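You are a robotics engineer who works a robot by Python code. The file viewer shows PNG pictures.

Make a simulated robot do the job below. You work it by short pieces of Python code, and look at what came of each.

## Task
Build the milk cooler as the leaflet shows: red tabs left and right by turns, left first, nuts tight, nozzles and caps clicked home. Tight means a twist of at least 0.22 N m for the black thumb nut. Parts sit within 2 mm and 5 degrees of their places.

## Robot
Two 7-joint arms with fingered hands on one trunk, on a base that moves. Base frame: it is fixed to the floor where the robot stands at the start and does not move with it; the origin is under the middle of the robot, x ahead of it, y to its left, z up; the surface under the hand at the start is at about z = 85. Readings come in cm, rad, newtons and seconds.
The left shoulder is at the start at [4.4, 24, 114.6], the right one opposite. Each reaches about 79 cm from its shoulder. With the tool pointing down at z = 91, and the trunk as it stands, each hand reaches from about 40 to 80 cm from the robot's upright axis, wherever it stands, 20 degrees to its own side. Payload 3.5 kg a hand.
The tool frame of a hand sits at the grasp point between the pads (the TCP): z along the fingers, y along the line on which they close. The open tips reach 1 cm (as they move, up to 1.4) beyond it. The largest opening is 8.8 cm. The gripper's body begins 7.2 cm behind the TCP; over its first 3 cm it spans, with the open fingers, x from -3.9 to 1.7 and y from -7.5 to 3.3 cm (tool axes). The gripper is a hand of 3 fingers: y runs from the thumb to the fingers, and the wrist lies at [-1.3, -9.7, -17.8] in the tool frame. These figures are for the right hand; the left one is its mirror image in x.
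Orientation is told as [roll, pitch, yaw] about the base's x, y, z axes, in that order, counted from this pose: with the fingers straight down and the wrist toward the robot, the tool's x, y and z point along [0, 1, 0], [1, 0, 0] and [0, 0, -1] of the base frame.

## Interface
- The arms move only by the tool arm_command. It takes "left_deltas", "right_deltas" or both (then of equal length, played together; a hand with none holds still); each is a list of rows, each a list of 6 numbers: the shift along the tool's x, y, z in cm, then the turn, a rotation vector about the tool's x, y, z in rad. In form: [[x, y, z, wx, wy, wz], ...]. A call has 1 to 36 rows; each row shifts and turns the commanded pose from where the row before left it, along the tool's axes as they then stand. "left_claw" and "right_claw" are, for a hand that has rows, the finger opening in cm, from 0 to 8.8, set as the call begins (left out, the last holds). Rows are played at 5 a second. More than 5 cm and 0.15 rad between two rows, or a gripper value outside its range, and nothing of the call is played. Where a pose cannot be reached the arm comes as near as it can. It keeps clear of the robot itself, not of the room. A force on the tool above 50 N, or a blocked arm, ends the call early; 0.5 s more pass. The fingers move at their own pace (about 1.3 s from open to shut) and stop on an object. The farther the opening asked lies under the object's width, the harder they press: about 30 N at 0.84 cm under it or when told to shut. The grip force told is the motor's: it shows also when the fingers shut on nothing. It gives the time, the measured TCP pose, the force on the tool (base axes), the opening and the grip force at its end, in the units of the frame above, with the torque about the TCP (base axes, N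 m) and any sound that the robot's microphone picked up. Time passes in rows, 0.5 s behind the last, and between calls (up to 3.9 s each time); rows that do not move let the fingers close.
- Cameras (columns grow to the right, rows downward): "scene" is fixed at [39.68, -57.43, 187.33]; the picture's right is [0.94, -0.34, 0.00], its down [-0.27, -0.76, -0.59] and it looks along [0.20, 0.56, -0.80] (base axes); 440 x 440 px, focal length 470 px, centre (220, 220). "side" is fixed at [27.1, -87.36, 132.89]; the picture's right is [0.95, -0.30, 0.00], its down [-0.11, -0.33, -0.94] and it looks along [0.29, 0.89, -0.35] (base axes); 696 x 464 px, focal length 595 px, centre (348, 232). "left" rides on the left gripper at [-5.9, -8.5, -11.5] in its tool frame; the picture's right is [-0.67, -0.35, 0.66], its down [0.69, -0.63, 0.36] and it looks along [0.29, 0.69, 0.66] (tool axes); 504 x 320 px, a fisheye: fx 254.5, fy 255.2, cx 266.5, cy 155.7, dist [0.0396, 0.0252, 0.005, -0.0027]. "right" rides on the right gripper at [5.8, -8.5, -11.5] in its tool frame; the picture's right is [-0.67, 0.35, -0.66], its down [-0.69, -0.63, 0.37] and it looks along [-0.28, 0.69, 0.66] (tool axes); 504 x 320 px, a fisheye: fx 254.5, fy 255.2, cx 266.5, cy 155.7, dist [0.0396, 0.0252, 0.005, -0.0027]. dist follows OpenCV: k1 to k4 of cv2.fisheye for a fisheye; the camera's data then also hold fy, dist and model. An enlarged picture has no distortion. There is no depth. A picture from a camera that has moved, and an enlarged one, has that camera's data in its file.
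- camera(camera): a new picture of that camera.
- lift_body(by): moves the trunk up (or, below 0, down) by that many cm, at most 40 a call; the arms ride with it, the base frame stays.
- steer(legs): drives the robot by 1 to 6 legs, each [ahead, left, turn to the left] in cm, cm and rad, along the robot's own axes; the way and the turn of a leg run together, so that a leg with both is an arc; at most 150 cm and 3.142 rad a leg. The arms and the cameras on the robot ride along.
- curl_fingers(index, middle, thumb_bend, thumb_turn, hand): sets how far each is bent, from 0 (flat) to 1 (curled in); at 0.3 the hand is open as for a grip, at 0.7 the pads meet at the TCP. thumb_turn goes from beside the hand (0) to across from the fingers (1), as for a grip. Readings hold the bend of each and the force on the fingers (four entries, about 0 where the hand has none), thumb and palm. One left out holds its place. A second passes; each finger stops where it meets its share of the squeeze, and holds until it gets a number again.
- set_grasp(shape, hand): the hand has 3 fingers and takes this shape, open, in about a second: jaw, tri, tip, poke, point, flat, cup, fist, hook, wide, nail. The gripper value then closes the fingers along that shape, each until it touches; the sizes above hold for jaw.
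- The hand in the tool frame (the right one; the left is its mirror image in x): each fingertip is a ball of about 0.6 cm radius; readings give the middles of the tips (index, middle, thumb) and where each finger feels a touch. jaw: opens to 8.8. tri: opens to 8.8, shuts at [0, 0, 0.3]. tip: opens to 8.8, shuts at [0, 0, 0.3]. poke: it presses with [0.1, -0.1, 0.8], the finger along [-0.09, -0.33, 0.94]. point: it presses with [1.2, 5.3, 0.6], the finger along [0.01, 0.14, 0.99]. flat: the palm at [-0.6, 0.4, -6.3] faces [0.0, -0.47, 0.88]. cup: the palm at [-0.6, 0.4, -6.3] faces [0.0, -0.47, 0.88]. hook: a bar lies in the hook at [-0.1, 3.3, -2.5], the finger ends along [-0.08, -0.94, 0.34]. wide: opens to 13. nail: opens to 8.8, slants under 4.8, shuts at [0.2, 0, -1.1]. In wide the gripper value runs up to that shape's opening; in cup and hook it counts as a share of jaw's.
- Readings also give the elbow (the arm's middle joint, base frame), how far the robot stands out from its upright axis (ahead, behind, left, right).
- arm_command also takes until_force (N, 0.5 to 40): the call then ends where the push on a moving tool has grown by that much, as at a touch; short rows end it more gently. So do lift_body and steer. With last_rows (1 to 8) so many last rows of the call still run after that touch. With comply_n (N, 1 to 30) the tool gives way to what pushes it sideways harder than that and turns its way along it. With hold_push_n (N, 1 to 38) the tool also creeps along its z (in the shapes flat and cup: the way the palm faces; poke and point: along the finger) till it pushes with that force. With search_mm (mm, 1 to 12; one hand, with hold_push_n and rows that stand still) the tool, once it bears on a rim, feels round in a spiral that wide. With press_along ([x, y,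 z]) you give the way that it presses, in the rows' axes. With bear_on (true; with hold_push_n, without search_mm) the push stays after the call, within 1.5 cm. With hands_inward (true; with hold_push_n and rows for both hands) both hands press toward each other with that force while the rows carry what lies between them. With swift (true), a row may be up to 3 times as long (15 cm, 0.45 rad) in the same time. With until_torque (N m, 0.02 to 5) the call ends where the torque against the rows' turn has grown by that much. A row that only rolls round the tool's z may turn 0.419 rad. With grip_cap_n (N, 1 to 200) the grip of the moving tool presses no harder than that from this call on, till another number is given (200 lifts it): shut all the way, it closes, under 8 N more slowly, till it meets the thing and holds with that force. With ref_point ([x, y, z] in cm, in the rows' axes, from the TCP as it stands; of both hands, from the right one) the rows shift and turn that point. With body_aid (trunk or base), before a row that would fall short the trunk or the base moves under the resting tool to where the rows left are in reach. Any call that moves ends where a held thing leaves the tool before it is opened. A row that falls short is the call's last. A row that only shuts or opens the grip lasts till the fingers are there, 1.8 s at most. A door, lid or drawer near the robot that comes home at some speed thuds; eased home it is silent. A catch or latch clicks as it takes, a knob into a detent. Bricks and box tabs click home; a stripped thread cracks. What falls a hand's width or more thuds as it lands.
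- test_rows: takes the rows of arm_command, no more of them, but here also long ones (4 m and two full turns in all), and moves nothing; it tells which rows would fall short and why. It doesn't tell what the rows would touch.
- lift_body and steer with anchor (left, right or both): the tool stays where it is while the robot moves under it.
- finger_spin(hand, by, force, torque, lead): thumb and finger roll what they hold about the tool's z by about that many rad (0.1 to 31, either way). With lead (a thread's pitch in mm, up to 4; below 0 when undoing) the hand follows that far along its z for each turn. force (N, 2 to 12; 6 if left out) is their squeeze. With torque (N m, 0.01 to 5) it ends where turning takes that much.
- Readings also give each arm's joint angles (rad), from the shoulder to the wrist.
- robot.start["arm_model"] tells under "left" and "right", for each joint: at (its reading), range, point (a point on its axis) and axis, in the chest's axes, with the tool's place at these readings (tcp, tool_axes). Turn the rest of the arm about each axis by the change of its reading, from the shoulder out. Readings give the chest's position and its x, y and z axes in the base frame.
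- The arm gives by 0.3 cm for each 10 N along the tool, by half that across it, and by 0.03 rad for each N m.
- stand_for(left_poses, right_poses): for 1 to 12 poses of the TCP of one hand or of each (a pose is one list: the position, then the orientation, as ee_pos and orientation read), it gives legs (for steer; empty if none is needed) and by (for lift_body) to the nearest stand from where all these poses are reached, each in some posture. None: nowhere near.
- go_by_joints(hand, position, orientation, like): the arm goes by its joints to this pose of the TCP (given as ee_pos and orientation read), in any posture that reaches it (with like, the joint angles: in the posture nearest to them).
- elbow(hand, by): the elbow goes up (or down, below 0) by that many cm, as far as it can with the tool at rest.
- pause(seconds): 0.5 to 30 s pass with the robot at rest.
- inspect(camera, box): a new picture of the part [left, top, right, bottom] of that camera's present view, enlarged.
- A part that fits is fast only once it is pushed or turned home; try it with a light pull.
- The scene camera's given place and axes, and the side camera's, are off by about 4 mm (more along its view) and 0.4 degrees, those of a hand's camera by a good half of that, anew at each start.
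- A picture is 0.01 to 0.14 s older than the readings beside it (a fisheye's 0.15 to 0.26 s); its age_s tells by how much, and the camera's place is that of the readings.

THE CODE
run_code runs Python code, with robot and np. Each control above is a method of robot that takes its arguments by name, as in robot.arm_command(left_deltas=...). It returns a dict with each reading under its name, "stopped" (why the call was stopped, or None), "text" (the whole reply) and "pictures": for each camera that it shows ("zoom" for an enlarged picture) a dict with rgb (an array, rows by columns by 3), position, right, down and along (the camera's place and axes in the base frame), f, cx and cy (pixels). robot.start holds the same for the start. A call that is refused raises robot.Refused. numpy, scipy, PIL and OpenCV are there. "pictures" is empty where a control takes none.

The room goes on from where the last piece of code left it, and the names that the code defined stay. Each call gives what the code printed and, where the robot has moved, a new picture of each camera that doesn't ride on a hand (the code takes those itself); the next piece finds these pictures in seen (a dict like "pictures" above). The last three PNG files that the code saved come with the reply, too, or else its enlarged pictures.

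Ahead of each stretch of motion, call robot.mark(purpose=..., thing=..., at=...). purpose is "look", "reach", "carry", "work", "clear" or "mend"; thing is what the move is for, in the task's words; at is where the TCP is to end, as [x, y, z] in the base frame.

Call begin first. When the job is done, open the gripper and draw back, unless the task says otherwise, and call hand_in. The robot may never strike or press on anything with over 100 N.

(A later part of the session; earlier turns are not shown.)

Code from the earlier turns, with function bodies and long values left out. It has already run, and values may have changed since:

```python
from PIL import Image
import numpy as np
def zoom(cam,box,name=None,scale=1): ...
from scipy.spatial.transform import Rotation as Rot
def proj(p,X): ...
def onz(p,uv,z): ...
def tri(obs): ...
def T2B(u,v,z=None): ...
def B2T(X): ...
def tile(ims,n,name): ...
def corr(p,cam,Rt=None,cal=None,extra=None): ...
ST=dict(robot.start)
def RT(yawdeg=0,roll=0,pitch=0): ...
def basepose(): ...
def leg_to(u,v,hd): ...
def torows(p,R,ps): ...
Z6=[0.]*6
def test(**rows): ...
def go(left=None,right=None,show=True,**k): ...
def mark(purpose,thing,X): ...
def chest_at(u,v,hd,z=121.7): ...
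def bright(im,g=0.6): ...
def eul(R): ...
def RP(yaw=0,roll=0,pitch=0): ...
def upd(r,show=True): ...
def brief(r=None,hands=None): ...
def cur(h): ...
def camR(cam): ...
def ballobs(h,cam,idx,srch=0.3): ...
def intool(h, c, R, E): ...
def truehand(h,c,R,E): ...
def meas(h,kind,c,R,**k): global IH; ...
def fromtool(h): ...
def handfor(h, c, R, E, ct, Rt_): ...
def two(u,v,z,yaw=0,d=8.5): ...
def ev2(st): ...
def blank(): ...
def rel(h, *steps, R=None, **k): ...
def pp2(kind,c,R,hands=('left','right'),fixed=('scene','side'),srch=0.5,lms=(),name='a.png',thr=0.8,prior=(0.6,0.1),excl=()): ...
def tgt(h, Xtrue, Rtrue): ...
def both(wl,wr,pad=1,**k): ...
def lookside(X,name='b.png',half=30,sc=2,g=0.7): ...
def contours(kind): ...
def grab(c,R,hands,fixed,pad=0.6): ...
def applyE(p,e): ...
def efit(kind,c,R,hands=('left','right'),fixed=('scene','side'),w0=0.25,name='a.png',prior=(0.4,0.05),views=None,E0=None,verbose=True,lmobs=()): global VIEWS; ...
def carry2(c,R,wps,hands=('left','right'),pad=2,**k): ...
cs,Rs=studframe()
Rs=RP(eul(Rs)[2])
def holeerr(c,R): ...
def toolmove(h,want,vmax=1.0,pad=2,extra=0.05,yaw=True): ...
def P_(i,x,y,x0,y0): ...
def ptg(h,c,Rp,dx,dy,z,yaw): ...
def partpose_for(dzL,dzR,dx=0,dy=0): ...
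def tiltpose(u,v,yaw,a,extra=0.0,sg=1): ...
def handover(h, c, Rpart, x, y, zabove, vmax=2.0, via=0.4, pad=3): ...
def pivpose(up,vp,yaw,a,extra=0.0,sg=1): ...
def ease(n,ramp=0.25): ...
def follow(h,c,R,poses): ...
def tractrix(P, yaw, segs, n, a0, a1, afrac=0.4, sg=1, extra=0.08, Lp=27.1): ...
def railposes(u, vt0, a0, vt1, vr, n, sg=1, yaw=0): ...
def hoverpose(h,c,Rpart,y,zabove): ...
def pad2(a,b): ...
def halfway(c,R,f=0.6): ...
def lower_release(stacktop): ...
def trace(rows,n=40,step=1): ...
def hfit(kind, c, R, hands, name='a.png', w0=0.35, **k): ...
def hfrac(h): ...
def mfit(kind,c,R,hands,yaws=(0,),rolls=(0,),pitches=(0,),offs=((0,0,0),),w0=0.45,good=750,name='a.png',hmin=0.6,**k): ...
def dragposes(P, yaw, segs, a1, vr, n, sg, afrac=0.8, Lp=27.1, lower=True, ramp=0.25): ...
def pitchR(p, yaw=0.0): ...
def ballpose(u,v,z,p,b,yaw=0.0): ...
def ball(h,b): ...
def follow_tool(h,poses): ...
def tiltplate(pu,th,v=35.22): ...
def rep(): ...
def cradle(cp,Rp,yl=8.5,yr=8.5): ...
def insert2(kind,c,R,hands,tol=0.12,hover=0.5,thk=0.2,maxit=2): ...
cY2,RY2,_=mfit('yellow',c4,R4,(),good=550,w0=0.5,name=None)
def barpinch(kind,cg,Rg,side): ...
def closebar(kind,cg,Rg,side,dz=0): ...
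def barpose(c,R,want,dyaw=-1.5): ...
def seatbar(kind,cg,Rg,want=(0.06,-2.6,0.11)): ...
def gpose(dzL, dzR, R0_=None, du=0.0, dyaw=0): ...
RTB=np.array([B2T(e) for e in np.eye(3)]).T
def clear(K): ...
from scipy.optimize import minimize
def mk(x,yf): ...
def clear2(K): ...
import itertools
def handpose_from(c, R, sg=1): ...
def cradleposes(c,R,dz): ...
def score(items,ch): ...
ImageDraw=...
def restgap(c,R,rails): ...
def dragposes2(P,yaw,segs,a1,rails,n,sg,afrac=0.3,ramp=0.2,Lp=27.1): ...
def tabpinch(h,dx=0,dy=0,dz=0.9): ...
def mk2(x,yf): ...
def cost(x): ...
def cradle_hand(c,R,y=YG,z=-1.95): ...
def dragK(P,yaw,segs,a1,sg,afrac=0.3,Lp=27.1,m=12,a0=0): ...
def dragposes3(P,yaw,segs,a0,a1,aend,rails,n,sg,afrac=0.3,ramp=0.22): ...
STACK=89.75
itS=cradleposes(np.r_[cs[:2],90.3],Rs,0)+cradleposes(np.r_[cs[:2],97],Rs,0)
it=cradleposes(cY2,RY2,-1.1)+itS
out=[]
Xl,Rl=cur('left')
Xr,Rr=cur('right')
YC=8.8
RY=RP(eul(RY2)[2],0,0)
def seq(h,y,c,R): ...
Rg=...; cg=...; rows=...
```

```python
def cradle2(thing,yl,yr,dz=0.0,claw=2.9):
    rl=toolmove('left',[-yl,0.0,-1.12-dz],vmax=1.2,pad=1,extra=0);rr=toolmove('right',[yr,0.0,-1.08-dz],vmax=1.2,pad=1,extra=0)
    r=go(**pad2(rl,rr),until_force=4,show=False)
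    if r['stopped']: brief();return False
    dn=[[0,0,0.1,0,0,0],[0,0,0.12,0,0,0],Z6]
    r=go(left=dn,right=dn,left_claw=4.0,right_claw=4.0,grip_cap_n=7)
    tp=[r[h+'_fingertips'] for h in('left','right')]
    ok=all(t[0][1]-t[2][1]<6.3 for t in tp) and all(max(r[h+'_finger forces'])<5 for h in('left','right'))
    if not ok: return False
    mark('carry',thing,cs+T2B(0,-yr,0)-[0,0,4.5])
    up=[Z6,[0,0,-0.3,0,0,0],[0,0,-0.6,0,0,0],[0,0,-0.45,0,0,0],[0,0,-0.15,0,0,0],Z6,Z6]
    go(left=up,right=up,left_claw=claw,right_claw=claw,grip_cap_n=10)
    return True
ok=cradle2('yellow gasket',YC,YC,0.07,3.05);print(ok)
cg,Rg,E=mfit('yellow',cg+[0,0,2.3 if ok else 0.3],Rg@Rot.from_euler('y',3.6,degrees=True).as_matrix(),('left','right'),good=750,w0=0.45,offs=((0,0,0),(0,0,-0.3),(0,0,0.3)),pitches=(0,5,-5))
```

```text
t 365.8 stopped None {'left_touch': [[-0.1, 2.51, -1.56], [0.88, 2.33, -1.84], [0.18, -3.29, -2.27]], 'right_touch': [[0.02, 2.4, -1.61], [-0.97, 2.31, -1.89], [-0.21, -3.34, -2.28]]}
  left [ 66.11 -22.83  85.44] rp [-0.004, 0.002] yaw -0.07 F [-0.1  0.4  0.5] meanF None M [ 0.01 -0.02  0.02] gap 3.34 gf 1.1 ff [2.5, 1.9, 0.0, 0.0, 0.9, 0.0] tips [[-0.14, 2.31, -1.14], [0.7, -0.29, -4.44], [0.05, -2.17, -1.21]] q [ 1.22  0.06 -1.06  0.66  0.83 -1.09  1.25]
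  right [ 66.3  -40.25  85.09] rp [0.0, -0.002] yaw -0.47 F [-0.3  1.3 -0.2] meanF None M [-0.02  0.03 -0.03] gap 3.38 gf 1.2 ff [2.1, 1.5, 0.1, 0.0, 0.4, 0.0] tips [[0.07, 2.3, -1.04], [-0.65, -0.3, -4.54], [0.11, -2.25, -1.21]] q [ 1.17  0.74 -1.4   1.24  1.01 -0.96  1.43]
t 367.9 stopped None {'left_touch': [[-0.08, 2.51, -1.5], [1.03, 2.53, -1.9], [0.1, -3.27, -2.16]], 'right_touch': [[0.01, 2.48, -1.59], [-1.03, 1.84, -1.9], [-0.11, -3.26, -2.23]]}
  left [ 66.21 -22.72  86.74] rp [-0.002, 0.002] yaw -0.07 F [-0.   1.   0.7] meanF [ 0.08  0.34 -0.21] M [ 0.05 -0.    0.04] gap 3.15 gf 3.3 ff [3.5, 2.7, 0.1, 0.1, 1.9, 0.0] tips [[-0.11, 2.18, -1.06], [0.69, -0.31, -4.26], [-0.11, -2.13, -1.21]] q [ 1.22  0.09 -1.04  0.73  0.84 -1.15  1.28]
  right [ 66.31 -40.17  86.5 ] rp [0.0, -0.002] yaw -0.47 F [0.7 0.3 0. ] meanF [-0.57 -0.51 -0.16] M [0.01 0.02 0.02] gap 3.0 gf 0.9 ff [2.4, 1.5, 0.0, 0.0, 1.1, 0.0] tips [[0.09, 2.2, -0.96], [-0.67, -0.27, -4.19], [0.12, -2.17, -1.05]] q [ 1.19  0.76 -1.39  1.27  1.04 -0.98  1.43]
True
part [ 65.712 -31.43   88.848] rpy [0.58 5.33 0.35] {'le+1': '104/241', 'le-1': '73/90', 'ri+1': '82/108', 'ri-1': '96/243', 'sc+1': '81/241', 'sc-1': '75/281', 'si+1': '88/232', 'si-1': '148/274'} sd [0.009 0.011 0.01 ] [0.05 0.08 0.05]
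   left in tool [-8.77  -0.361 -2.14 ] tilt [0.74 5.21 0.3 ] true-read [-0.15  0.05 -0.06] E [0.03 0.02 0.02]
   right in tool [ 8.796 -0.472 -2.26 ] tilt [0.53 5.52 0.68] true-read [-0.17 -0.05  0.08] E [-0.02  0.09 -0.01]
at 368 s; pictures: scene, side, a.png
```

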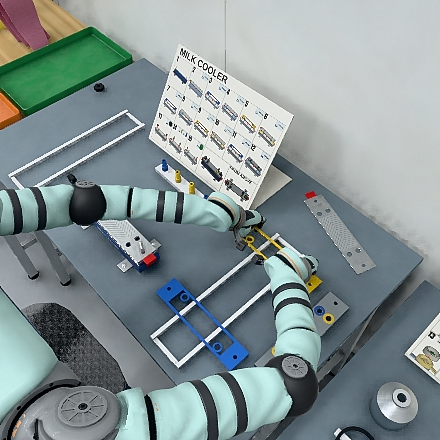

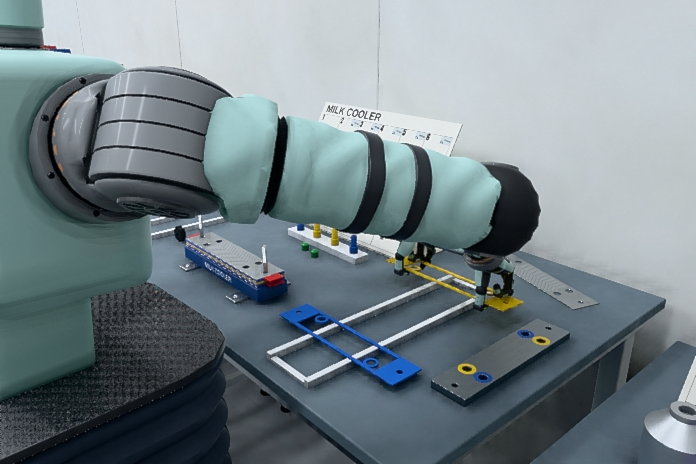

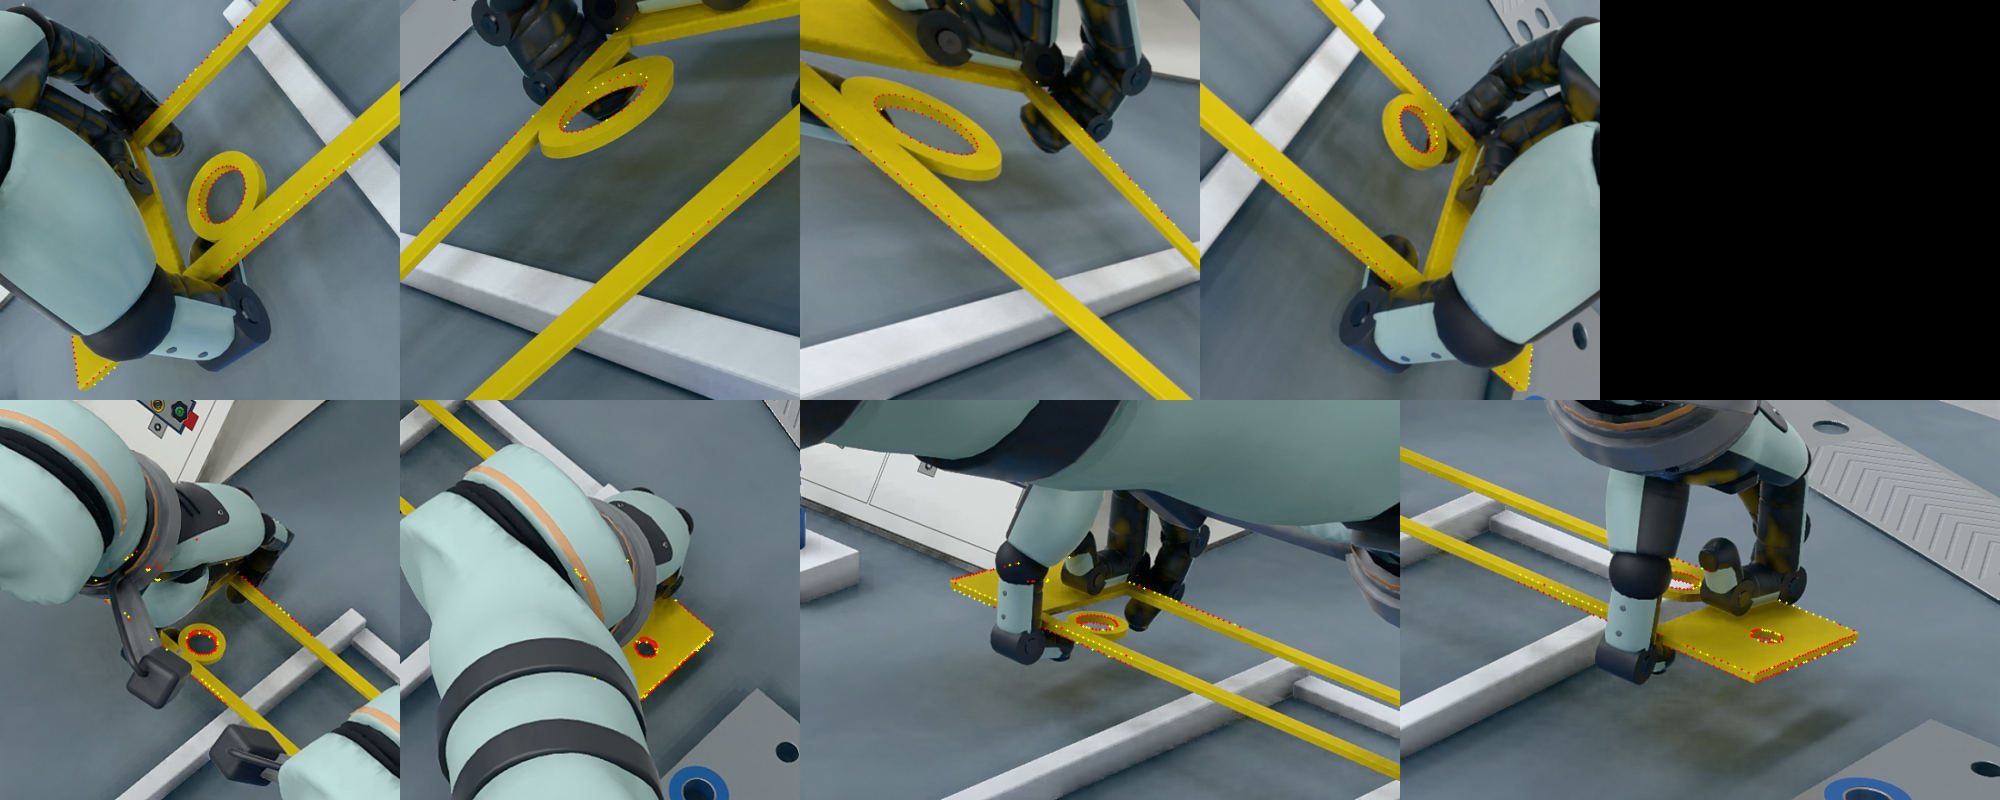

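```python
Rm=Rot.from_rotvec(Rot.from_matrix(Rs@Rg.T).as_rotvec()*0.3).as_matrix()@Rg
rows,(ce,Re)=carry2(cg,Rg,[(T2B(59.5,-24,97.6),Rm,7),(np.r_[cs[:2],98.9]+T2B(0.8,-1.2,0),Rs,2.5),(cs+[0,0,1.0],Rs)],vmax=2.7,acc=0.6)
print(len(rows['left']));trace(rows,step=2)
if test(**rows):
    r=go(**rows)
    cg,Rg,E=mfit('yellow',ce,Re,('left','right'),good=750,w0=0.45);o=holeerr(cg,Rg)
```

```text
24
left [[65.9, -22.4, 87.1], [64.6, -20.8, 89.0], [62.4, -18.0, 92.1], [59.6, -14.4, 94.6], [56.8, -10.3, 95.7], [54.0, -6.0, 96.0], [51.1, -1.7, 96.2], [48.3, 2.6, 96.4], [45.5, 6.8, 96.6], [43.6, 9.7, 95.8], [43.0, 10.7, 94.1], [42.9, 10.8, 93.6]]
right [[66.0, -39.9, 86.9], [64.7, -38.3, 88.8], [62.4, -35.5, 91.9], [59.7, -31.8, 94.4], [56.8, -27.7, 95.6], [54.0, -23.4, 95.8], [51.1, -19.1, 96.1], [48.3, -14.8, 96.3], [45.5, -10.6, 96.5], [43.6, -7.7, 95.8], [43.0, -6.8, 94.0], [42.9, -6.6, 93.6]]
test: every row is in reach
t 373.0 stopped None {'left_touch': [[0.04, 2.47, -1.54], [1.03, 2.49, -1.92], [0.12, -3.24, -2.15]], 'right_touch': [[-0.03, 2.49, -1.61], [-0.88, 1.48, -1.99], [-0.1, -3.19, -2.23]]}
  left [42.77 10.91 93.7 ] rp [-0.012, -0.09] yaw -0.47 F [-0.2 -1.5  0.1] meanF [-0.24 -1.46  0.05] M [ 0.05  0.01 -0.04] gap 3.05 gf 0.8 ff [4.1, 3.2, 0.0, 0.1, 1.4, 0.0] tips [[-0.11, 2.18, -1.06], [0.69, -0.31, -4.26], [-0.16, -2.17, -1.07]] q [ 0.37  1.49 -0.7   2.26  0.84 -1.01  1.42]
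  right [42.62 -6.63 93.49] rp [-0.009, -0.088] yaw -0.75 F [-0.6  0.6  0.4] meanF [ 0.03  1.94 -0.58] M [-0.04  0.03  0.02] gap 3.0 gf 0.8 ff [2.5, 2.2, 0.0, 0.0, 1.5, 0.0] tips [[0.09, 2.2, -0.96], [-0.61, -0.28, -4.11], [0.23, -2.18, -1.03]] q [ 1.48  0.03 -1.49  1.53  1.32 -2.02  2.58]
part [42.031  2.255 95.662] rpy [-0.23 -0.52 -0.36] {'le+1': '102/241', 'le-1': '70/89', 'ri+1': '60/110', 'ri-1': '72/243', 'sc+1': '51/241', 'sc-1': '4/280', 'si+1': '109/228', 'si-1': '121/273'} sd [0.008 0.024 0.012] [0.05 0.09 0.05]
   left in tool [-8.832 -0.393 -2.142] tilt [0.61 4.64 0.27] true-read [-0.05  0.14 -0.26] E [-0.01 -0.04 -0.09]
   right in tool [ 8.845 -0.393 -2.137] tilt [0.24 4.57 0.35] true-read [-0.12  0.02  0.14] E [-0.04  0.13  0.08]
hole - stud {'SL': array([0.04 , 0.16 , 0.844]), 'SR': array([-0.06 ,  0.154,  0.935])}
at 373 s; pictures: scene, side, a.png
```

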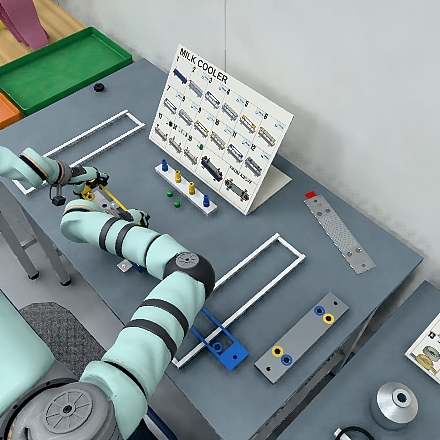

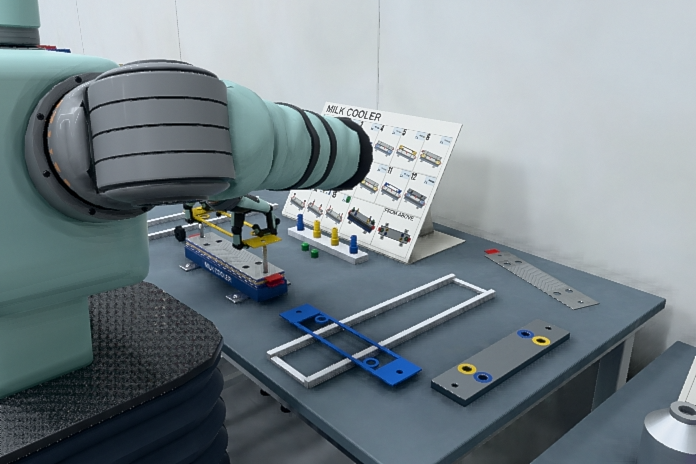

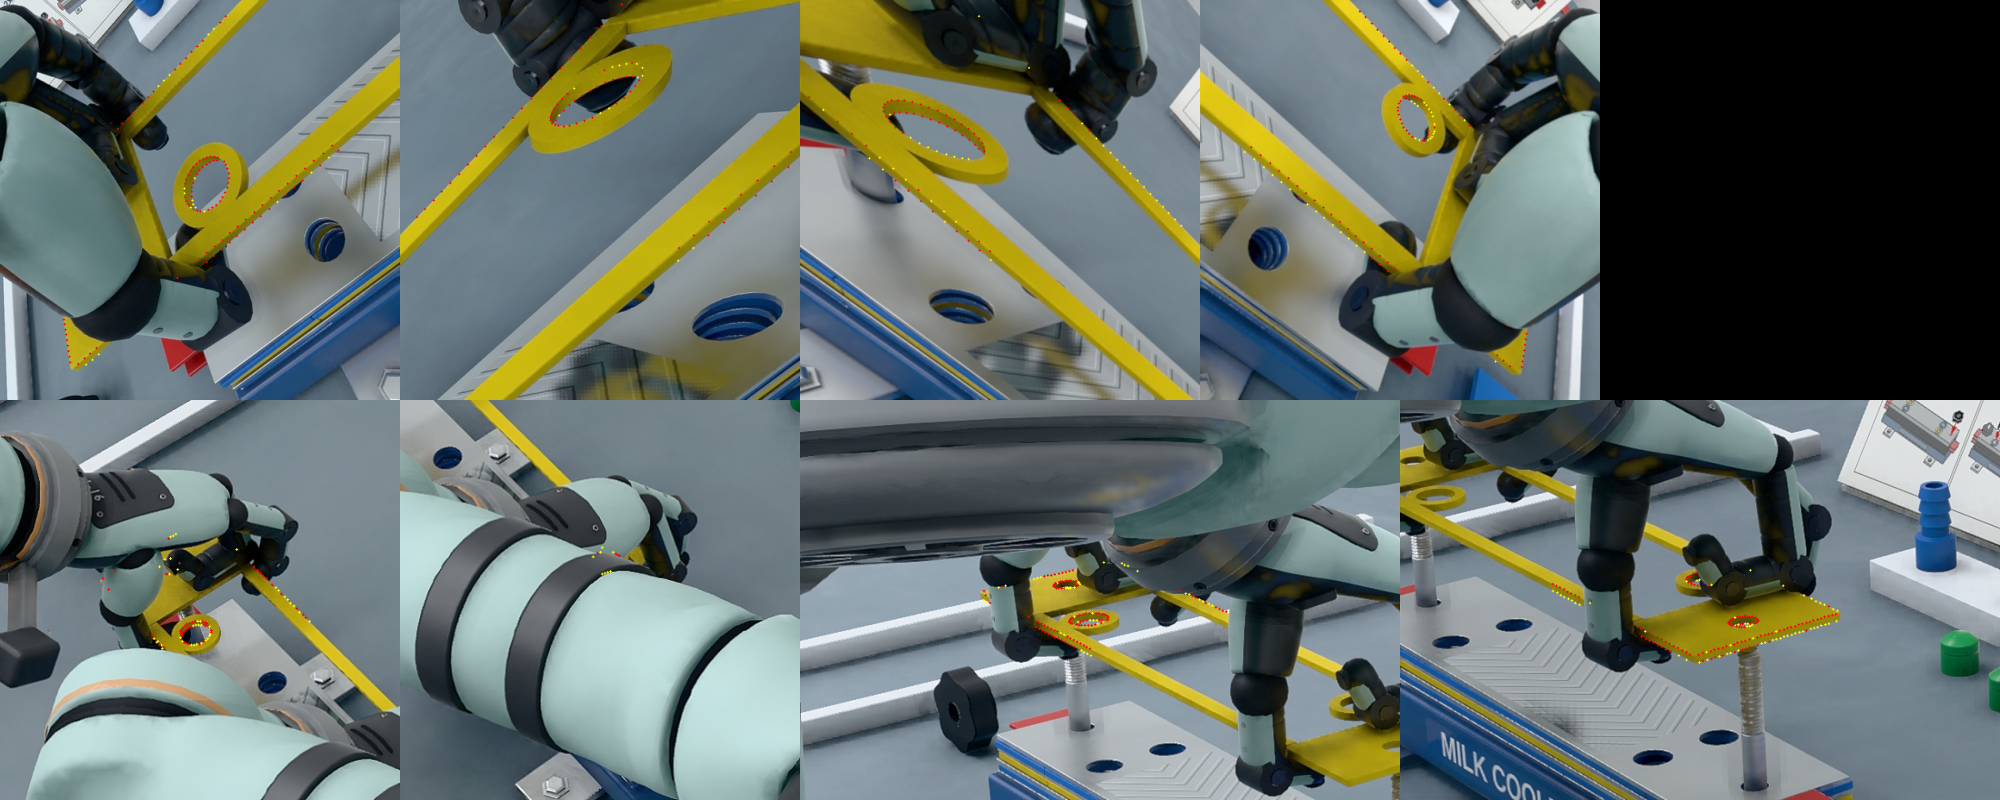

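```python
cg,Rg,ok=insert2('yellow',cg,Rg,('left','right'),thk=0.29);print(ok)
if ok:
    _m=mark
    mark=lambda p,t,X:_m(p,'yellow gasket',X)
    try: r=lower_release(STACK+0.05)
    finally: mark=_m
    cg,Rg,E=mfit('yellow',np.r_[cs[:2],STACK+0.29],Rs,('left','right'),good=700,w0=0.35);o=holeerr(cg,Rg)
```

```text
hole - stud {'SL': array([0.04 , 0.16 , 0.844]), 'SR': array([-0.06 ,  0.154,  0.935])}
part [42.181  1.905 95.337] rpy [-0.1  -0.3  -0.68] {'le+1': '93/241', 'le-1': '65/89', 'ri+1': '63/109', 'ri-1': '70/243', 'sc+1': '44/241', 'sc-1': '4/280', 'si+1': '110/228', 'si-1': '112/273'} sd [0.009 0.024 0.012] [0.05 0.1  0.05]
   left in tool [-8.814 -0.406 -2.155] tilt [ 0.35  4.43 -0.07] true-read [-0.03  0.12 -0.05] E [ 0.04 -0.04  0.27]
   right in tool [ 8.864 -0.349 -2.168] tilt [0.32 4.72 0.06] true-read [-0.13 -0.07 -0.01] E [-0.01  0.16  0.11]
hole - stud {'SL': array([ 0.254, -0.191,  0.546]), 'SR': array([ 0.025, -0.196,  0.583])}
part [42.059  2.092 95.393] rpy [-0.02 -0.25 -0.18] {'le+1': '87/241', 'le-1': '60/89', 'ri+1': '60/111', 'ri-1': '73/243', 'sc+1': '47/240', 'sc-1': '4/280', 'si+1': '105/228', 'si-1': '126/273'} sd [0.008 0.024 0.011] [0.05 0.09 0.05]
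   left in tool [-8.776 -0.402 -2.161] tilt [ 0.44  4.54 -0.06] true-read [-0.01  0.17 -0.15] E [-0.04  0.07  0.12]
   right in tool [ 8.833 -0.346 -2.112] tilt [0.08 4.43 0.09] true-read [-0.14 -0.01  0.14] E [-0.11  0.07 -0.01]
hole - stud {'SL': array([ 0.03 , -0.003,  0.617]), 'SR': array([ 0.005, -0.009,  0.624])}
t 376.9 stopped None {'left_touch': [[0.01, 2.56, -1.64], [0.92, 2.08, -1.91], [0.12, -3.16, -2.11]], 'right_touch': [[0.02, 2.49, -1.59], [-0.92, 0.98, -2.08], [-0.09, -3.17, -2.18]]}
  left [42.75 10.89 91.88] rp [-0.008, -0.069] yaw -0.12 F [-0.1 -1.3  0.1] meanF [-0.4  -0.59 -0.32] M [ 0.06 -0.02 -0.04] gap 3.02 gf 0.6 ff [2.7, 2.6, 0.1, 0.1, 1.6, 0.0] tips [[-0.11, 2.18, -1.06], [0.64, -0.26, -4.16], [-0.16, -2.17, -1.07]] q [ 0.38  1.45 -0.73  2.24  0.82 -1.03  1.44]
  right [42.55 -6.76 91.87] rp [-0.006, -0.076] yaw -0.47 F [-1.3  1.2  0.1] meanF [-0.12  0.51 -0.1 ] M [-0.03  0.   -0.02] gap 3.0 gf 0.7 ff [2.2, 1.2, 0.0, 0.0, 1.4, 0.0] tips [[0.09, 2.2, -0.96], [-0.61, -0.28, -4.11], [0.23, -2.18, -1.03]] q [ 1.44  0.03 -1.51  1.52  1.27 -1.98  2.56]
part [42.048  2.094 93.972] rpy [0.17 0.19 0.05] {'le+1': '96/241', 'le-1': '60/89', 'ri+1': '63/109', 'ri-1': '85/243', 'sc+1': '63/240', 'sc-1': '2/281', 'si+1': '104/231', 'si-1': '115/273'} sd [0.009 0.023 0.012] [0.05 0.09 0.05]
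   left in tool [-8.799 -0.366 -2.099] tilt [0.74 4.18 0.22] true-read [-0.16 -0.02 -0.06] E [ 0.02  0.03 -0.01]
   right in tool [ 8.835 -0.367 -2.176] tilt [0.34 4.6  0.31] true-read [-0.01  0.01 -0.02] E [-0.03  0.12  0.02]
hole - stud {'SL': array([-0.026, -0.001, -0.765]), 'SR': array([ 0.04 , -0.007, -0.836])}
True
t 378.0 stopped None {'left_touch': [[-0.01, 2.55, -1.62], [1.08, 1.79, -1.9], [0.11, -3.23, -2.11]], 'right_touch': [[0.0, 2.54, -1.7], [-0.97, 1.08, -2.04], [-0.1, -3.19, -2.19]]}
  left [42.62 10.78 90.39] rp [-0.008, -0.069] yaw -0.12 F [-0.1 -2.2 -0.3] meanF None M [ 0.06 -0.05 -0.04] gap 3.02 gf 0.3 ff [2.8, 2.8, 0.0, 0.0, 1.7, 0.0] tips [[-0.11, 2.18, -1.06], [0.64, -0.26, -4.16], [-0.16, -2.17, -1.07]] q [ 0.36  1.42 -0.74  2.21  0.77 -1.02  1.43]
  right [42.68 -6.94 90.17] rp [-0.008, -0.077] yaw -0.18 F [0.3 1.9 0. ] meanF None M [-0.01 -0.02  0.02] gap 2.99 gf 0.7 ff [2.2, 1.3, 0.0, 0.1, 1.3, 0.0] tips [[0.08, 2.08, -1.0], [-0.61, -0.28, -4.11], [0.23, -2.18, -1.03]] q [ 1.42  0.01 -1.53  1.49  1.23 -1.94  2.54]
t 380.2 stopped None {}
  left [42.63 10.79 90.41] rp [-0.008, -0.069] yaw -0.12 F [-0.2  0.1  0.9] meanF [ 0.08 -0.07  0.06] M [0.02 0.01 0.  ] gap 7.31 gf 0.1 ff [0.0, 0.0, 0.0, 0.0, 0.1, 0.0] tips [[0.01, 4.19, 0.39], [0.62, -0.33, -3.94], [0.0, -4.34, 0.3]] q [ 0.36  1.42 -0.74  2.21  0.77 -1.02  1.43]
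  right [42.7  -6.96 90.18] rp [-0.005, -0.077] yaw -0.24 F [0.6 1.4 0.8] meanF [ 0.15 -0.06  0.31] M [ 0.01 -0.    0.03] gap 7.17 gf 0.0 ff [0.0, 0.0, 0.0, 0.1, 0.1, 0.1] tips [[-0.07, 4.03, 0.22], [-0.64, -0.28, -3.95], [0.03, -4.33, 0.2]] q [ 1.42  0.02 -1.53  1.49  1.23 -1.94  2.54]
part [42.03   2.059 90.029] rpy [-0.02  0.56  0.24] {'le+1': '130/242', 'le-1': '84/99', 'ri+1': '129/166', 'ri-1': '100/243', 'sc+1': '66/240', 'sc-1': '15/281', 'si+1': '119/232', 'si-1': '143/275'} sd [0.008 0.019 0.011] [0.04 0.08 0.04]
   left in tool [-8.818 -0.569  0.282] tilt [0.53 4.44 0.38] true-read [-0.03  0.09 -0.14] E [ 0.1  -0.03  0.06]
   right in tool [ 8.891 -0.585  0.097] tilt [0.29 4.95 0.45] true-read [-0.12  0.13  0.03] E [-0.03  0.2   0.05]
hole - stud {'SL': array([-0.082, -0.036, -4.747]), 'SR': array([ 0.059, -0.042, -4.739])}
at 380 s; pictures: scene, side, a.png
```

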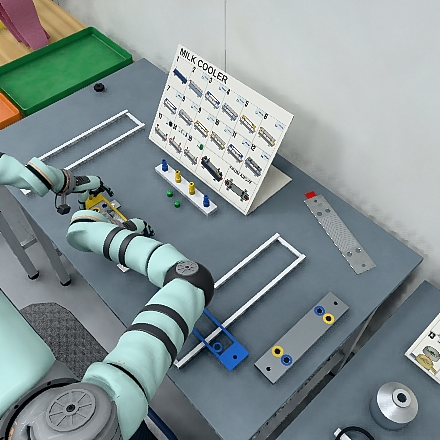

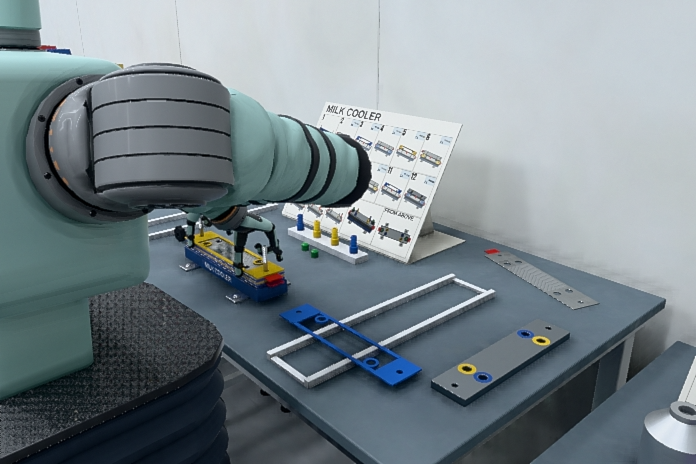

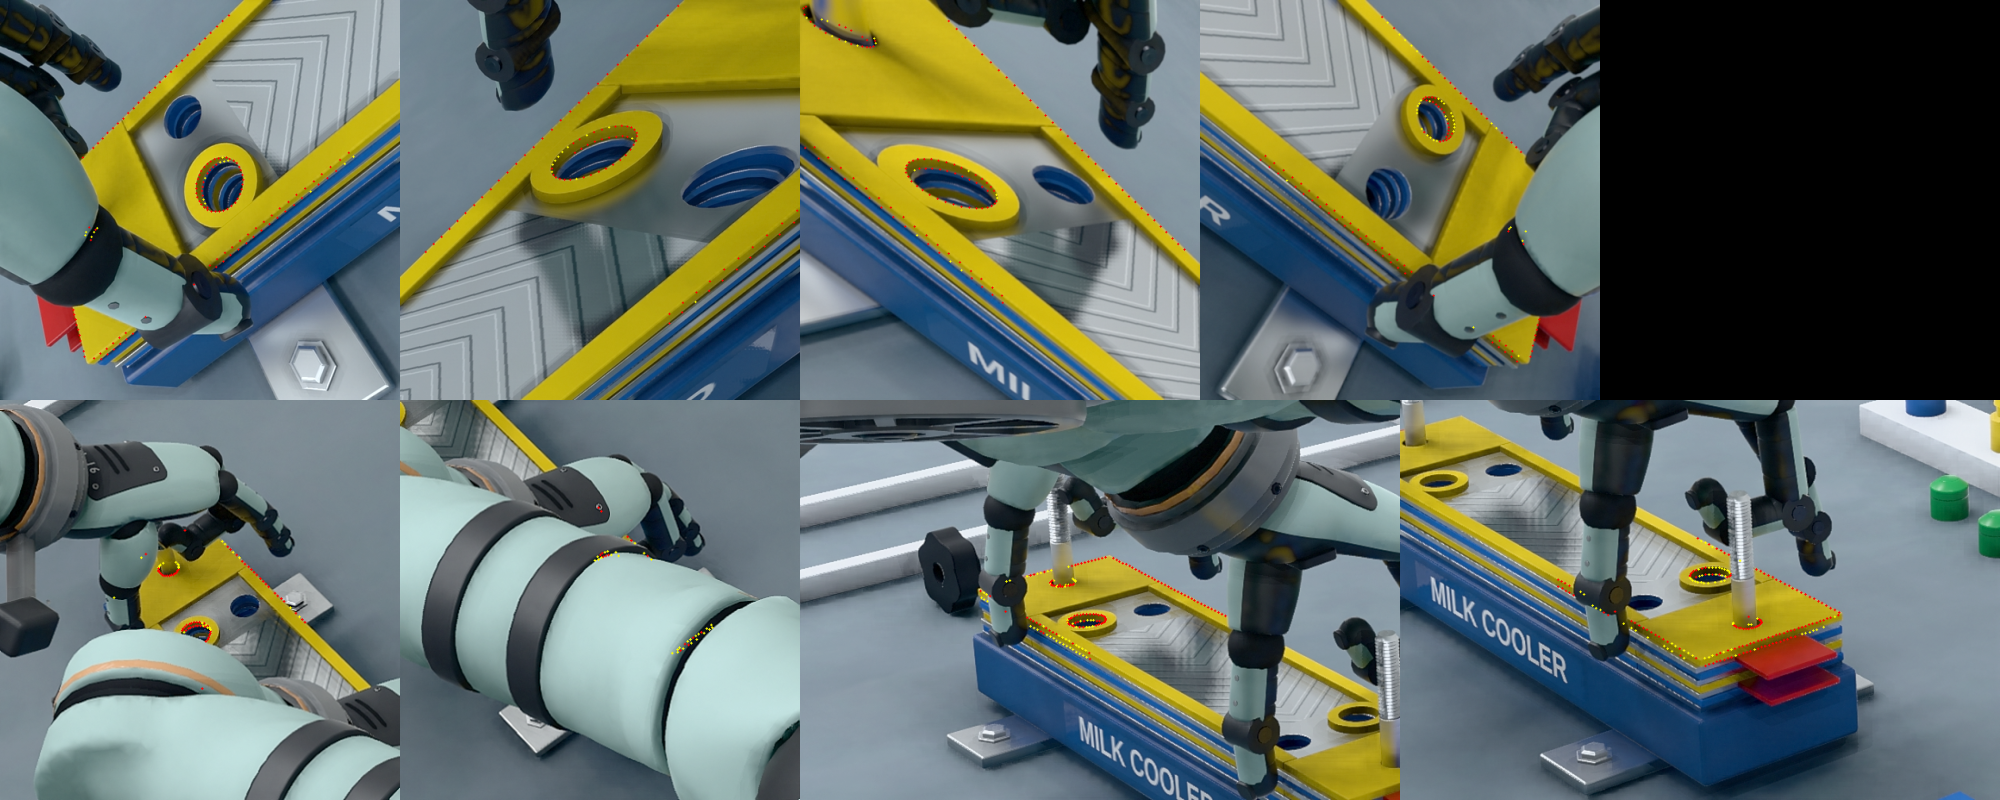

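```python
STACK=90.03
c6=T2B(85.2,-36.9,85.25);R6=RP(-18,0,0)
c6,R6,E=mfit('plate',c6,R6,(),good=400,w0=0.5,yaws=(0,1,-1),name=None)
print(eul(R6),B2T(c6+R6@np.array([0,14.05,0])),B2T(c6+R6@np.array([0,-13,0])))
PP={};ims=[]
for cam,b in (('scene',(230,90,330,190)),('scene',(220,150,320,250)),('side',(400,90,520,170)),('side',(385,200,505,280))):
    p=zoom(cam,b);PP[(cam,b)]=p;ims.append(bright(p['rgb'],0.8))
tile(ims,2,'a.png')
PB={};ims=[]
for cam,b in (('scene',(0,250,190,440)),('side',(0,230,300,430))):
    p=zoom(cam,b);PB[cam]=p;ims.append(bright(p['rgb'],0.55))
tile(ims,2,'b.png')
```

```text
part [ 85.14  -36.83   85.256] rpy [-1.000e-02 -0.000e+00 -1.825e+01] {'sc+1': '230/270', 'sc-1': '252/288', 'si+1': '181/267', 'si-1': '203/287'} sd [0.006 0.008 0.007] [0.03 0.1  0.03]
[-9.40196826e-03 -4.70212886e-03 -1.82509360e+01] [ 89.5403306  -23.48687978  85.25339579] [ 81.06882974 -49.1761023   85.25783456]
at 380 s; pictures: a.png, b.png
```

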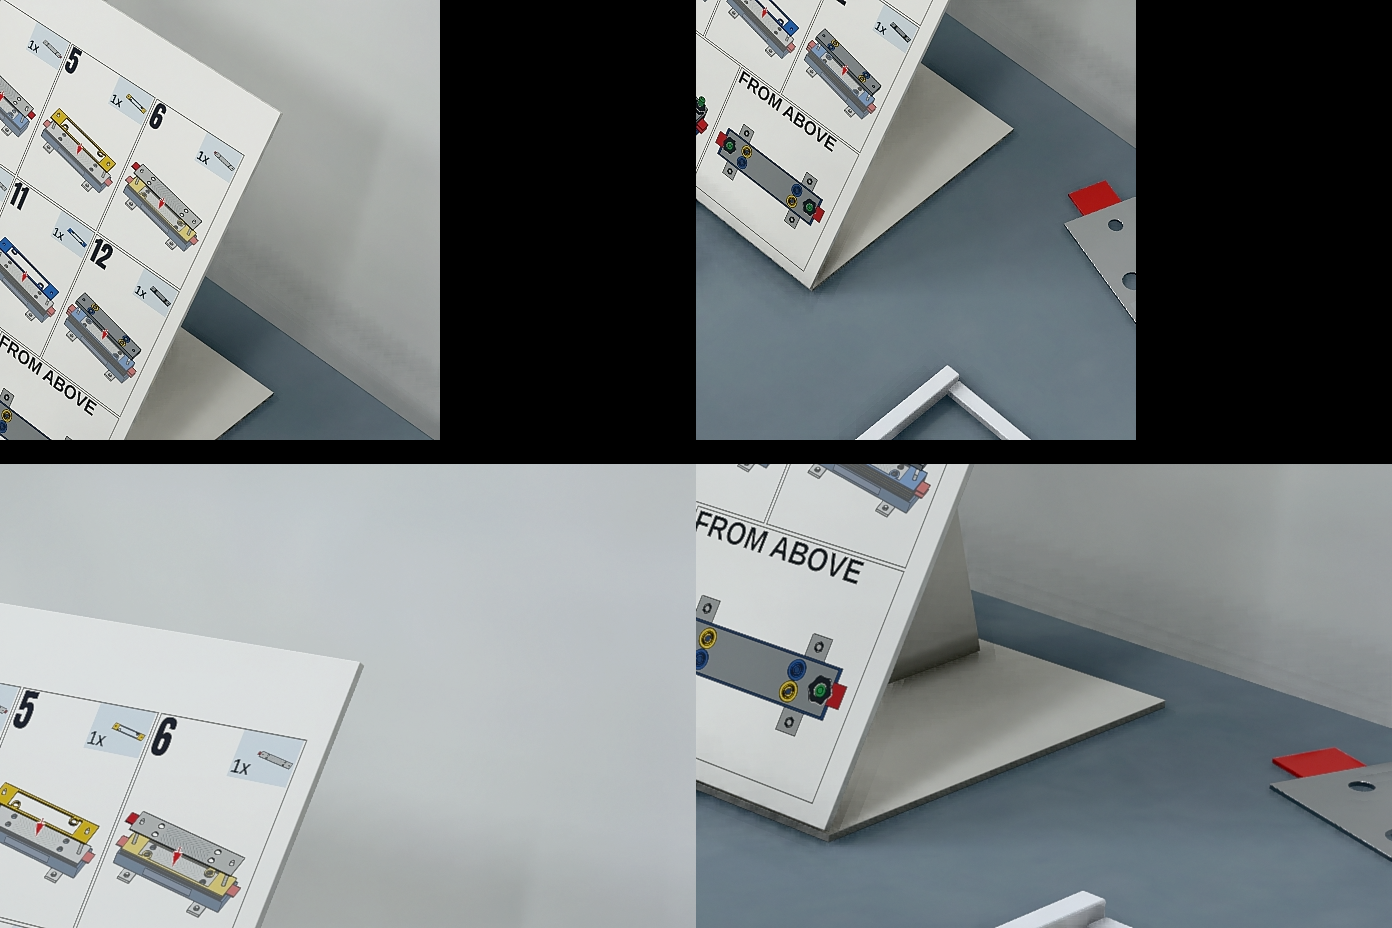

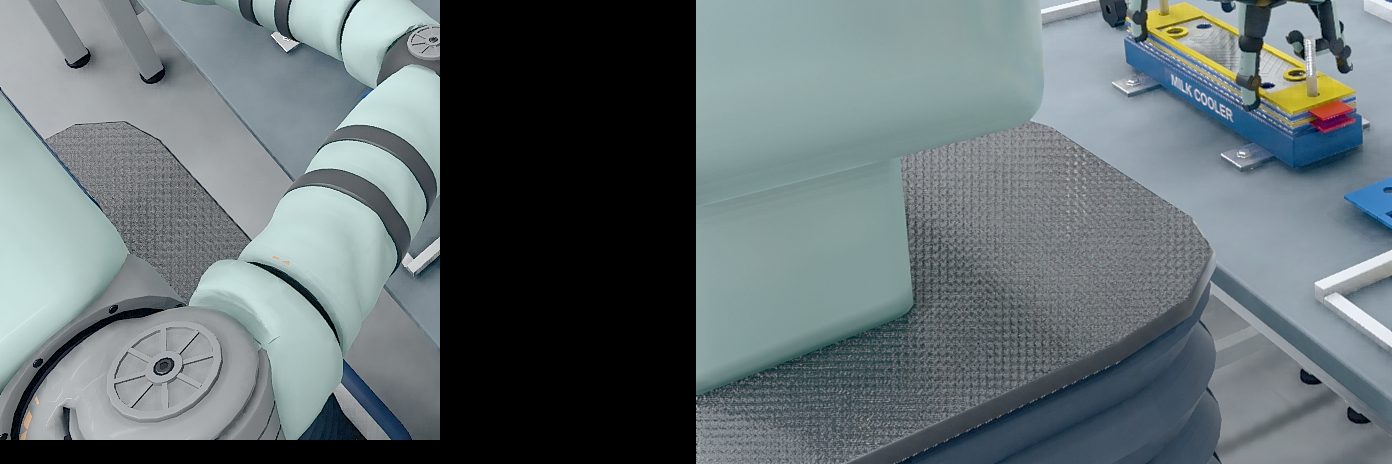

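```python
K=list(PP)
RTp,e=tri([(corr(PP[K[0]],'scene'),(279,113)),(corr(PP[K[2]],'side'),(360,662-464))]);print(B2T(RTp),e)
RBp,e=tri([(corr(PP[K[1]],'scene'),(811-696,288)),(corr(PP[K[3]],'side'),(826-696,830-464))]);print(B2T(RBp),e)
Xc_,e=tri([(corr(PB['scene'],'scene'),(160,141)),(corr(PB['side'],'side'),(1058-696,131))]);print(B2T(Xc_),e)
z=Xc_[2];x,y,a=ST['robot x, y, heading'];Rz=Rot.from_euler('z',-a).as_matrix()
for cam,pts in(('scene',[(45,138),(75,125),(125,122),(160,141),(250,240)]),('side',[(362,131),(495,216),(516,250),(490,296),(140,462)])):
    print([(Rz@(onz(corr(PB[cam],cam),uv,z)-[x,y,0])).round(1).tolist() for uv in pts])
```

```text
[ 85.76346522 -16.14633995 111.58536836] [0.040981196894868066, 0.04098119689484562]
[ 70.91131876 -16.46805316  85.57966519] [0.007140937491062625, 0.007140937491077087]
[ 19.8995403  -14.31396968  95.82326329] [0.24536118784324484, 0.24536118784323704]
[[9.8, 16.4, 95.8], [12.5, 15.6, 95.8], [15.9, 12.5, 95.8], [17.0, 8.6, 95.8], [17.1, -4.8, 95.8]]
[[17.4, 8.2, 95.8], [17.5, -6.7, 95.8], [16.4, -10.6, 95.8], [13.0, -13.5, 95.8], [-3.9, -14.3, 95.8]]
at 380 s; pictures: none, as the robot has not moved
```

```python
ps=zoom('scene',(230,220,350,340));q=corr(ps,'scene');sc=2
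im=Image.fromarray(bright(ps['rgb'],0.8)).resize((440*sc,440*sc),Image.BICUBIC);d=ImageDraw.Draw(im)
def ln(a,b,col): d.line([tuple(proj(q,a)*sc),tuple(proj(q,b)*sc)],fill=col,width=1)
for v in(-27.75,-26.85,-36.75,-35.85): ln(T2B(50,v,86.25),T2B(72.5,v,86.25),'red')
ln(T2B(72.5,-26,86.25),T2B(72.5,-38,86.25),'red')
P=[T2B(*p,86.25) for p in((43.15,-46.9),(69.15,-46.9),(69.15,-52.7),(43.15,-52.7))]
for a,b in zip(P,P[1:]+P[:1]): ln(a,b,'lime')
im.save('a.png')
```

```text
at 380 s; pictures: a.png
```

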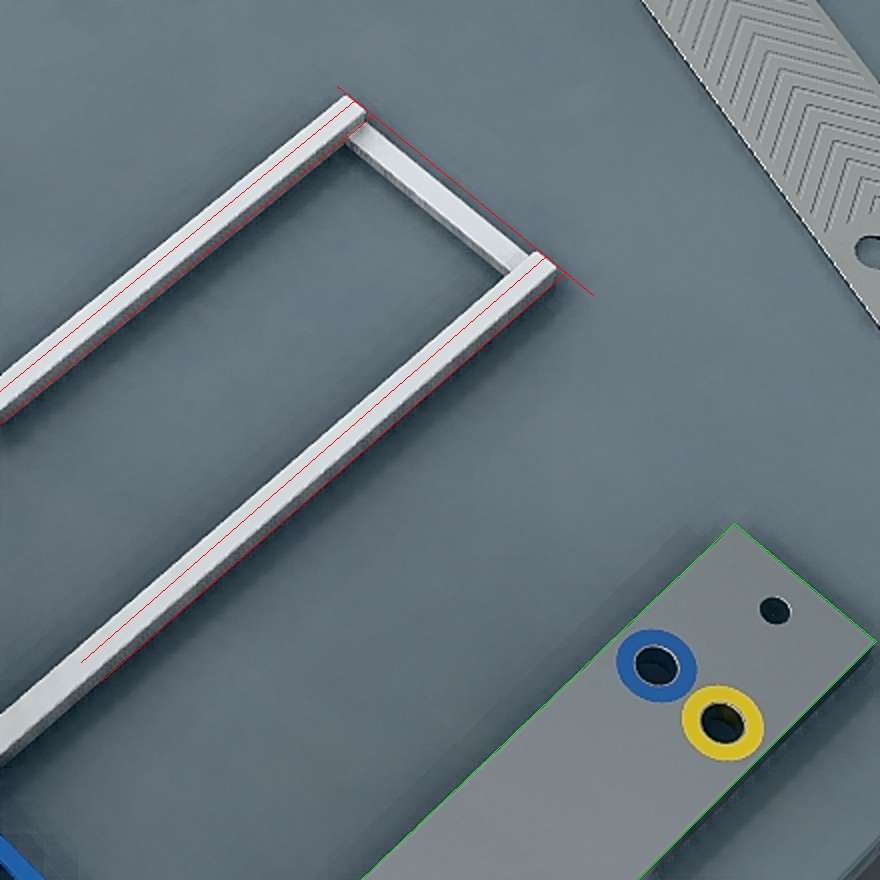

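```python
RRAIL=[(-27.35,-26.45),(-36.35,-35.45)]
gx,gy=np.meshgrid(np.linspace(-2.9,2.9,9),np.linspace(-13,13,53));PL=np.c_[gx.ravel(),gy.ravel(),np.full(gx.size,-0.2)]
def boxd(W,u0,u1,v0,v1,h):
    d=np.maximum(np.maximum(W[:,0]-u1,u0-W[:,0]),np.maximum(W[:,1]-v1,v0-W[:,1]));return np.maximum(d,W[:,2]-85.05-h).min()
def clearR(K):
    cv=rk=b1=9
    for c,R in K:
        W=(c+PL@R.T)@RTB.T
        cv=min(cv,boxd(W,43.1,69.2,-52.8,-46.85,1.2));rk=min(rk,boxd(W,30.4,72.5,-36.4,-26.4,1.2));b1=min(b1,boxd(W,38.2,44.1,-44.6,-18.5,1.5))
    return cv,rk,b1
F6=B2T(c6+R6@np.array([0,-13,0]));y6=eul(R6)[2]
def mk6(x,yf): return [(x[0],x[1]),(x[2],x[3]),(x[4],x[5]),(x[6],yf-y6-x[1]-x[3]-x[5])]
RES6={}
for yf,uc,ym in((20,61.5,72),(20,63,68),(15,63,70)):
    def cost6(x):
        K,Q,tot=dragK(F6,y6,mk6(x,yf),12,-1,m=6,afrac=0.3,Lp=20.2);cv,rk,b1=clearR(K);c=B2T(K[-1][0])
        return tot+30*max(0,0.8-cv)+60*max(0,0.1-rk)+8*abs(c[1]+31.6)+8*max(0,c[0]-uc)+2*max(0,Q[:,2].max()-ym)
    r=minimize(cost6,[1,70,8,12,7,2,-1],method='Powell',options=dict(maxfev=1500,xtol=0.05,ftol=1e-4))
    K,Q,tot=dragK(F6,y6,mk6(r.x,yf),12,-1,Lp=20.2);RES6[yf,uc]=mk6(r.x,yf)
    print(yf,np.round(mk6(r.x,yf),1).tolist(),'end',Q[-1].round(1),'c',B2T(K[-1][0]).round(1),'len',round(tot),'ymax',Q[:,2].max().round(),np.round(clearR(K),2))
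def porthand(c,R): return c+R@np.array([0,7.2,-0.7]),R@RP(0,0,0).T@RT(0)
K,Q,tot=dragK(F6,y6,RES6[20,61.5],12,-1,m=3,Lp=20.2)
it=[('right',)+porthand(c,R) for c,R in K]
print([B2T(i[1]).round(1).tolist() for i in it])
out=[]
for u,v,hd,z in itertools.product((1,3,5),(-8,-12,-16,-20),(20,28,36),(121.7,118)):
    m=score([it[i] for i in(0,1,3,6,9,10,11,12)],chest_at(u,v,hd,z));out.append((round(float(min(m)),2),u,v,hd,z,np.round(m,2).tolist()))
[print(o) for o in sorted(out,reverse=True)[:12]];
```

```text
20 [[-0.1, 70.2], [9.3, 12.7], [7.3, 6.0], [-2.6, -50.7]] end [ 68.3 -43.4  20. ] c [ 63.9 -31.5  88. ] len 61 ymax 71.0 [0.76 0.05 2.77]
20 [[0.1, 71.8], [9.3, 12.3], [7.1, 2.4], [-2.8, -48.3]] end [ 68.4 -43.5  20. ] c [ 64.  -31.6  88. ] len 60 ymax 68.0 [0.71 0.04 2.77]
15 [[0.1, 71.7], [9.4, 12.4], [7.1, 2.9], [-3.2, -53.7]] end [ 68.5 -43.9  15. ] c [ 65.2 -31.6  88. ] len 62 ymax 69.0 [0.73 0.05 2.77]
[[87.4, -30.0, 84.6], [79.3, -29.2, 87.3], [71.6, -31.7, 88.7], [65.4, -37.0, 88.8], [62.1, -36.4, 88.8], [58.7, -36.0, 88.8], [55.2, -35.9, 88.8], [52.7, -35.5, 88.8], [50.2, -35.2, 88.8], [47.7, -35.0, 88.8], [51.2, -30.3, 88.8], [55.9, -26.7, 88.8], [61.5, -24.7, 88.8]]
(0.34, 5, -8, 36, 118, [0.34, 0.92, 0.66, 0.48, 0.38, 0.36, 0.34, 0.41])
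(0.29, 5, -12, 36, 118, [0.36, 0.97, 0.67, 0.49, 0.37, 0.29, 0.29, 0.42])
(0.09, 3, -12, 36, 118, [0.09, 0.85, 0.77, 0.53, 0.42, 0.36, 0.37, 0.49])
(0.08, 5, -20, 36, 118, [0.31, 0.97, 0.7, 0.08, 0.25, 0.23, 0.28, 0.38])
(0.07, 3, -16, 36, 118, [0.07, 0.87, 0.62, 0.56, 0.36, 0.32, 0.38, 0.46])
(0.06, 5, -12, 36, 121.7, [0.06, 0.84, 0.86, 0.63, 0.46, 0.4, 0.42, 0.49])
(0.02, 5, -16, 36, 121.7, [0.02, 0.86, 0.82, 0.64, 0.39, 0.36, 0.39, 0.48])
(0.01, 5, -8, 36, 121.7, [0.03, 0.8, 0.82, 0.61, 0.52, 0.45, 0.01, 0.53])
(-0.02, 3, -20, 36, 118, [-0.02, 0.87, 0.68, 0.0, 0.32, 0.32, 0.36, 0.45])
(-0.08, 5, -16, 28, 118, [-0.08, 0.85, 0.65, 0.36, 0.21, 0.34, 0.36, 0.45])
(-0.12, 5, -20, 36, 121.7, [-0.12, 0.86, 0.77, 0.57, 0.36, 0.34, 0.38, 0.47])
(-0.3, 5, -20, 28, 118, [-0.3, 0.84, 0.69, 0.49, 0.34, 0.31, 0.35, 0.46])
at 380 s; pictures: none, as the robot has not moved
```

```python
segs6=[(0.0,71.0),(9.3,12.5),(9.6,5.0),(-2.6,20-y6-88.5)]
K,Q,tot=dragK(F6,y6,segs6,12,-1,Lp=20.2);print('end',Q[-1].round(1),'c',B2T(K[-1][0]).round(1),np.round(clearR(K),2))
Xl,Rl=cur('left');Xr,Rr=cur('right')
mark('clear','yellow gasket',T2B(58,-24,99))
rows=both([(Xl+T2B(0.2,0,6.5),None,1.5),(T2B(47,9,99),RT(0))],[(Xr+T2B(0.2,0,7.2),None,1.5),(T2B(47,-10,99.3),RT(0),3),(T2B(58,-24,99),RT(-5))],pad=0,vmax=2.8)
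trace(rows,step=2)
if test(**rows):
    r=go(**rows,right_claw=1.9,grip_cap_n=10,show=False) if False else go(**rows,show=False)
    mark('reach','plate',porthand(c6,R6)[0])
    lg=leg_to(4.6,-12,36);print(lg)
    r=upd(robot.steer(legs=[lg],anchor='both'));print(basepose())
    r=upd(robot.lift_body(by=-4,anchor='left'));print(ST['chest position'])
```

```text
end [ 66.  -42.5  20. ] c [ 61.7 -30.6  88. ] [ 0.77 -0.21  2.35]
left [[42.6, 10.8, 90.7], [42.7, 10.8, 92.1], [42.8, 10.8, 94.6], [43.4, 10.6, 97.0], [45.2, 9.8, 98.1], [46.4, 9.2, 98.7], [47.0, 9.0, 99.0]]
right [[42.7, -7.0, 91.1], [42.9, -7.0, 96.1], [46.3, -9.6, 98.9], [49.9, -13.7, 99.2], [53.3, -18.0, 99.1], [56.5, -22.1, 99.0], [58.0, -24.0, 99.0]]
test: every row is in reach
[5.341107796272231, 10.550697680840216, 0.5824709049366261]
t 388.6 stopped None {}
  left [46.93  8.88 98.91] rp [0.001, -0.001] yaw 0.05 F [-0.3  1.2 -0.2] meanF None M [-0.01  0.   -0.03] gap 7.43 gf 0.0 ff [0.0, 0.1, 0.1, 0.0, 0.0, 0.1] tips [[0.01, 4.19, 0.39], [0.62, -0.33, -3.94], [0.0, -4.34, 0.3]] q [ 1.22  0.38 -1.07  1.72  1.2  -1.57  1.31]
  right [ 58.05 -23.91  99.04] rp [0.003, 0.0] yaw -4.99 F [ 0.7  0.  -0.7] meanF None M [ 0.01 -0.    0.01] gap 7.18 gf 0.1 ff [0.0, 0.0, 0.1, 0.0, 0.1, 0.1] tips [[-0.07, 4.03, 0.22], [-0.64, -0.28, -3.95], [0.03, -4.33, 0.2]] q [ 0.9   1.85 -1.21  2.41  1.18 -1.42  2.26]
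(array([  4.41440724, -11.51532061]), np.float64(36.08761069360562))
t 390.0 stopped None {}
  left [46.96  8.95 98.91] rp [0.001, -0.003] yaw 0.05 F [ 1.2 -0.1  0. ] meanF None M [0.02 0.   0.  ] gap 7.43 gf 0.0 ff [0.1, 0.0, 0.1, 0.0, 0.1, 0.1] tips [[0.01, 4.19, 0.39], [0.62, -0.33, -3.94], [0.0, -4.34, 0.3]] q [ 1.32  0.41 -1.02  1.78  1.31 -1.68  1.39]
  right [ 58.   -23.78  95.13] rp [0.003, -0.002] yaw -4.99 F [ 0.5  0.2 -0.5] meanF None M [-0.01  0.    0.01] gap 7.18 gf 0.1 ff [0.1, 0.0, 0.0, 0.1, 0.0, 0.0] tips [[-0.07, 4.03, 0.22], [-0.64, -0.28, -3.95], [0.03, -4.33, 0.2]] q [ 0.53  1.88 -0.8   2.44  1.2  -1.41  2.27]
[9.08, -8.52, 118.22]
at 390 s; pictures: scene, side
```

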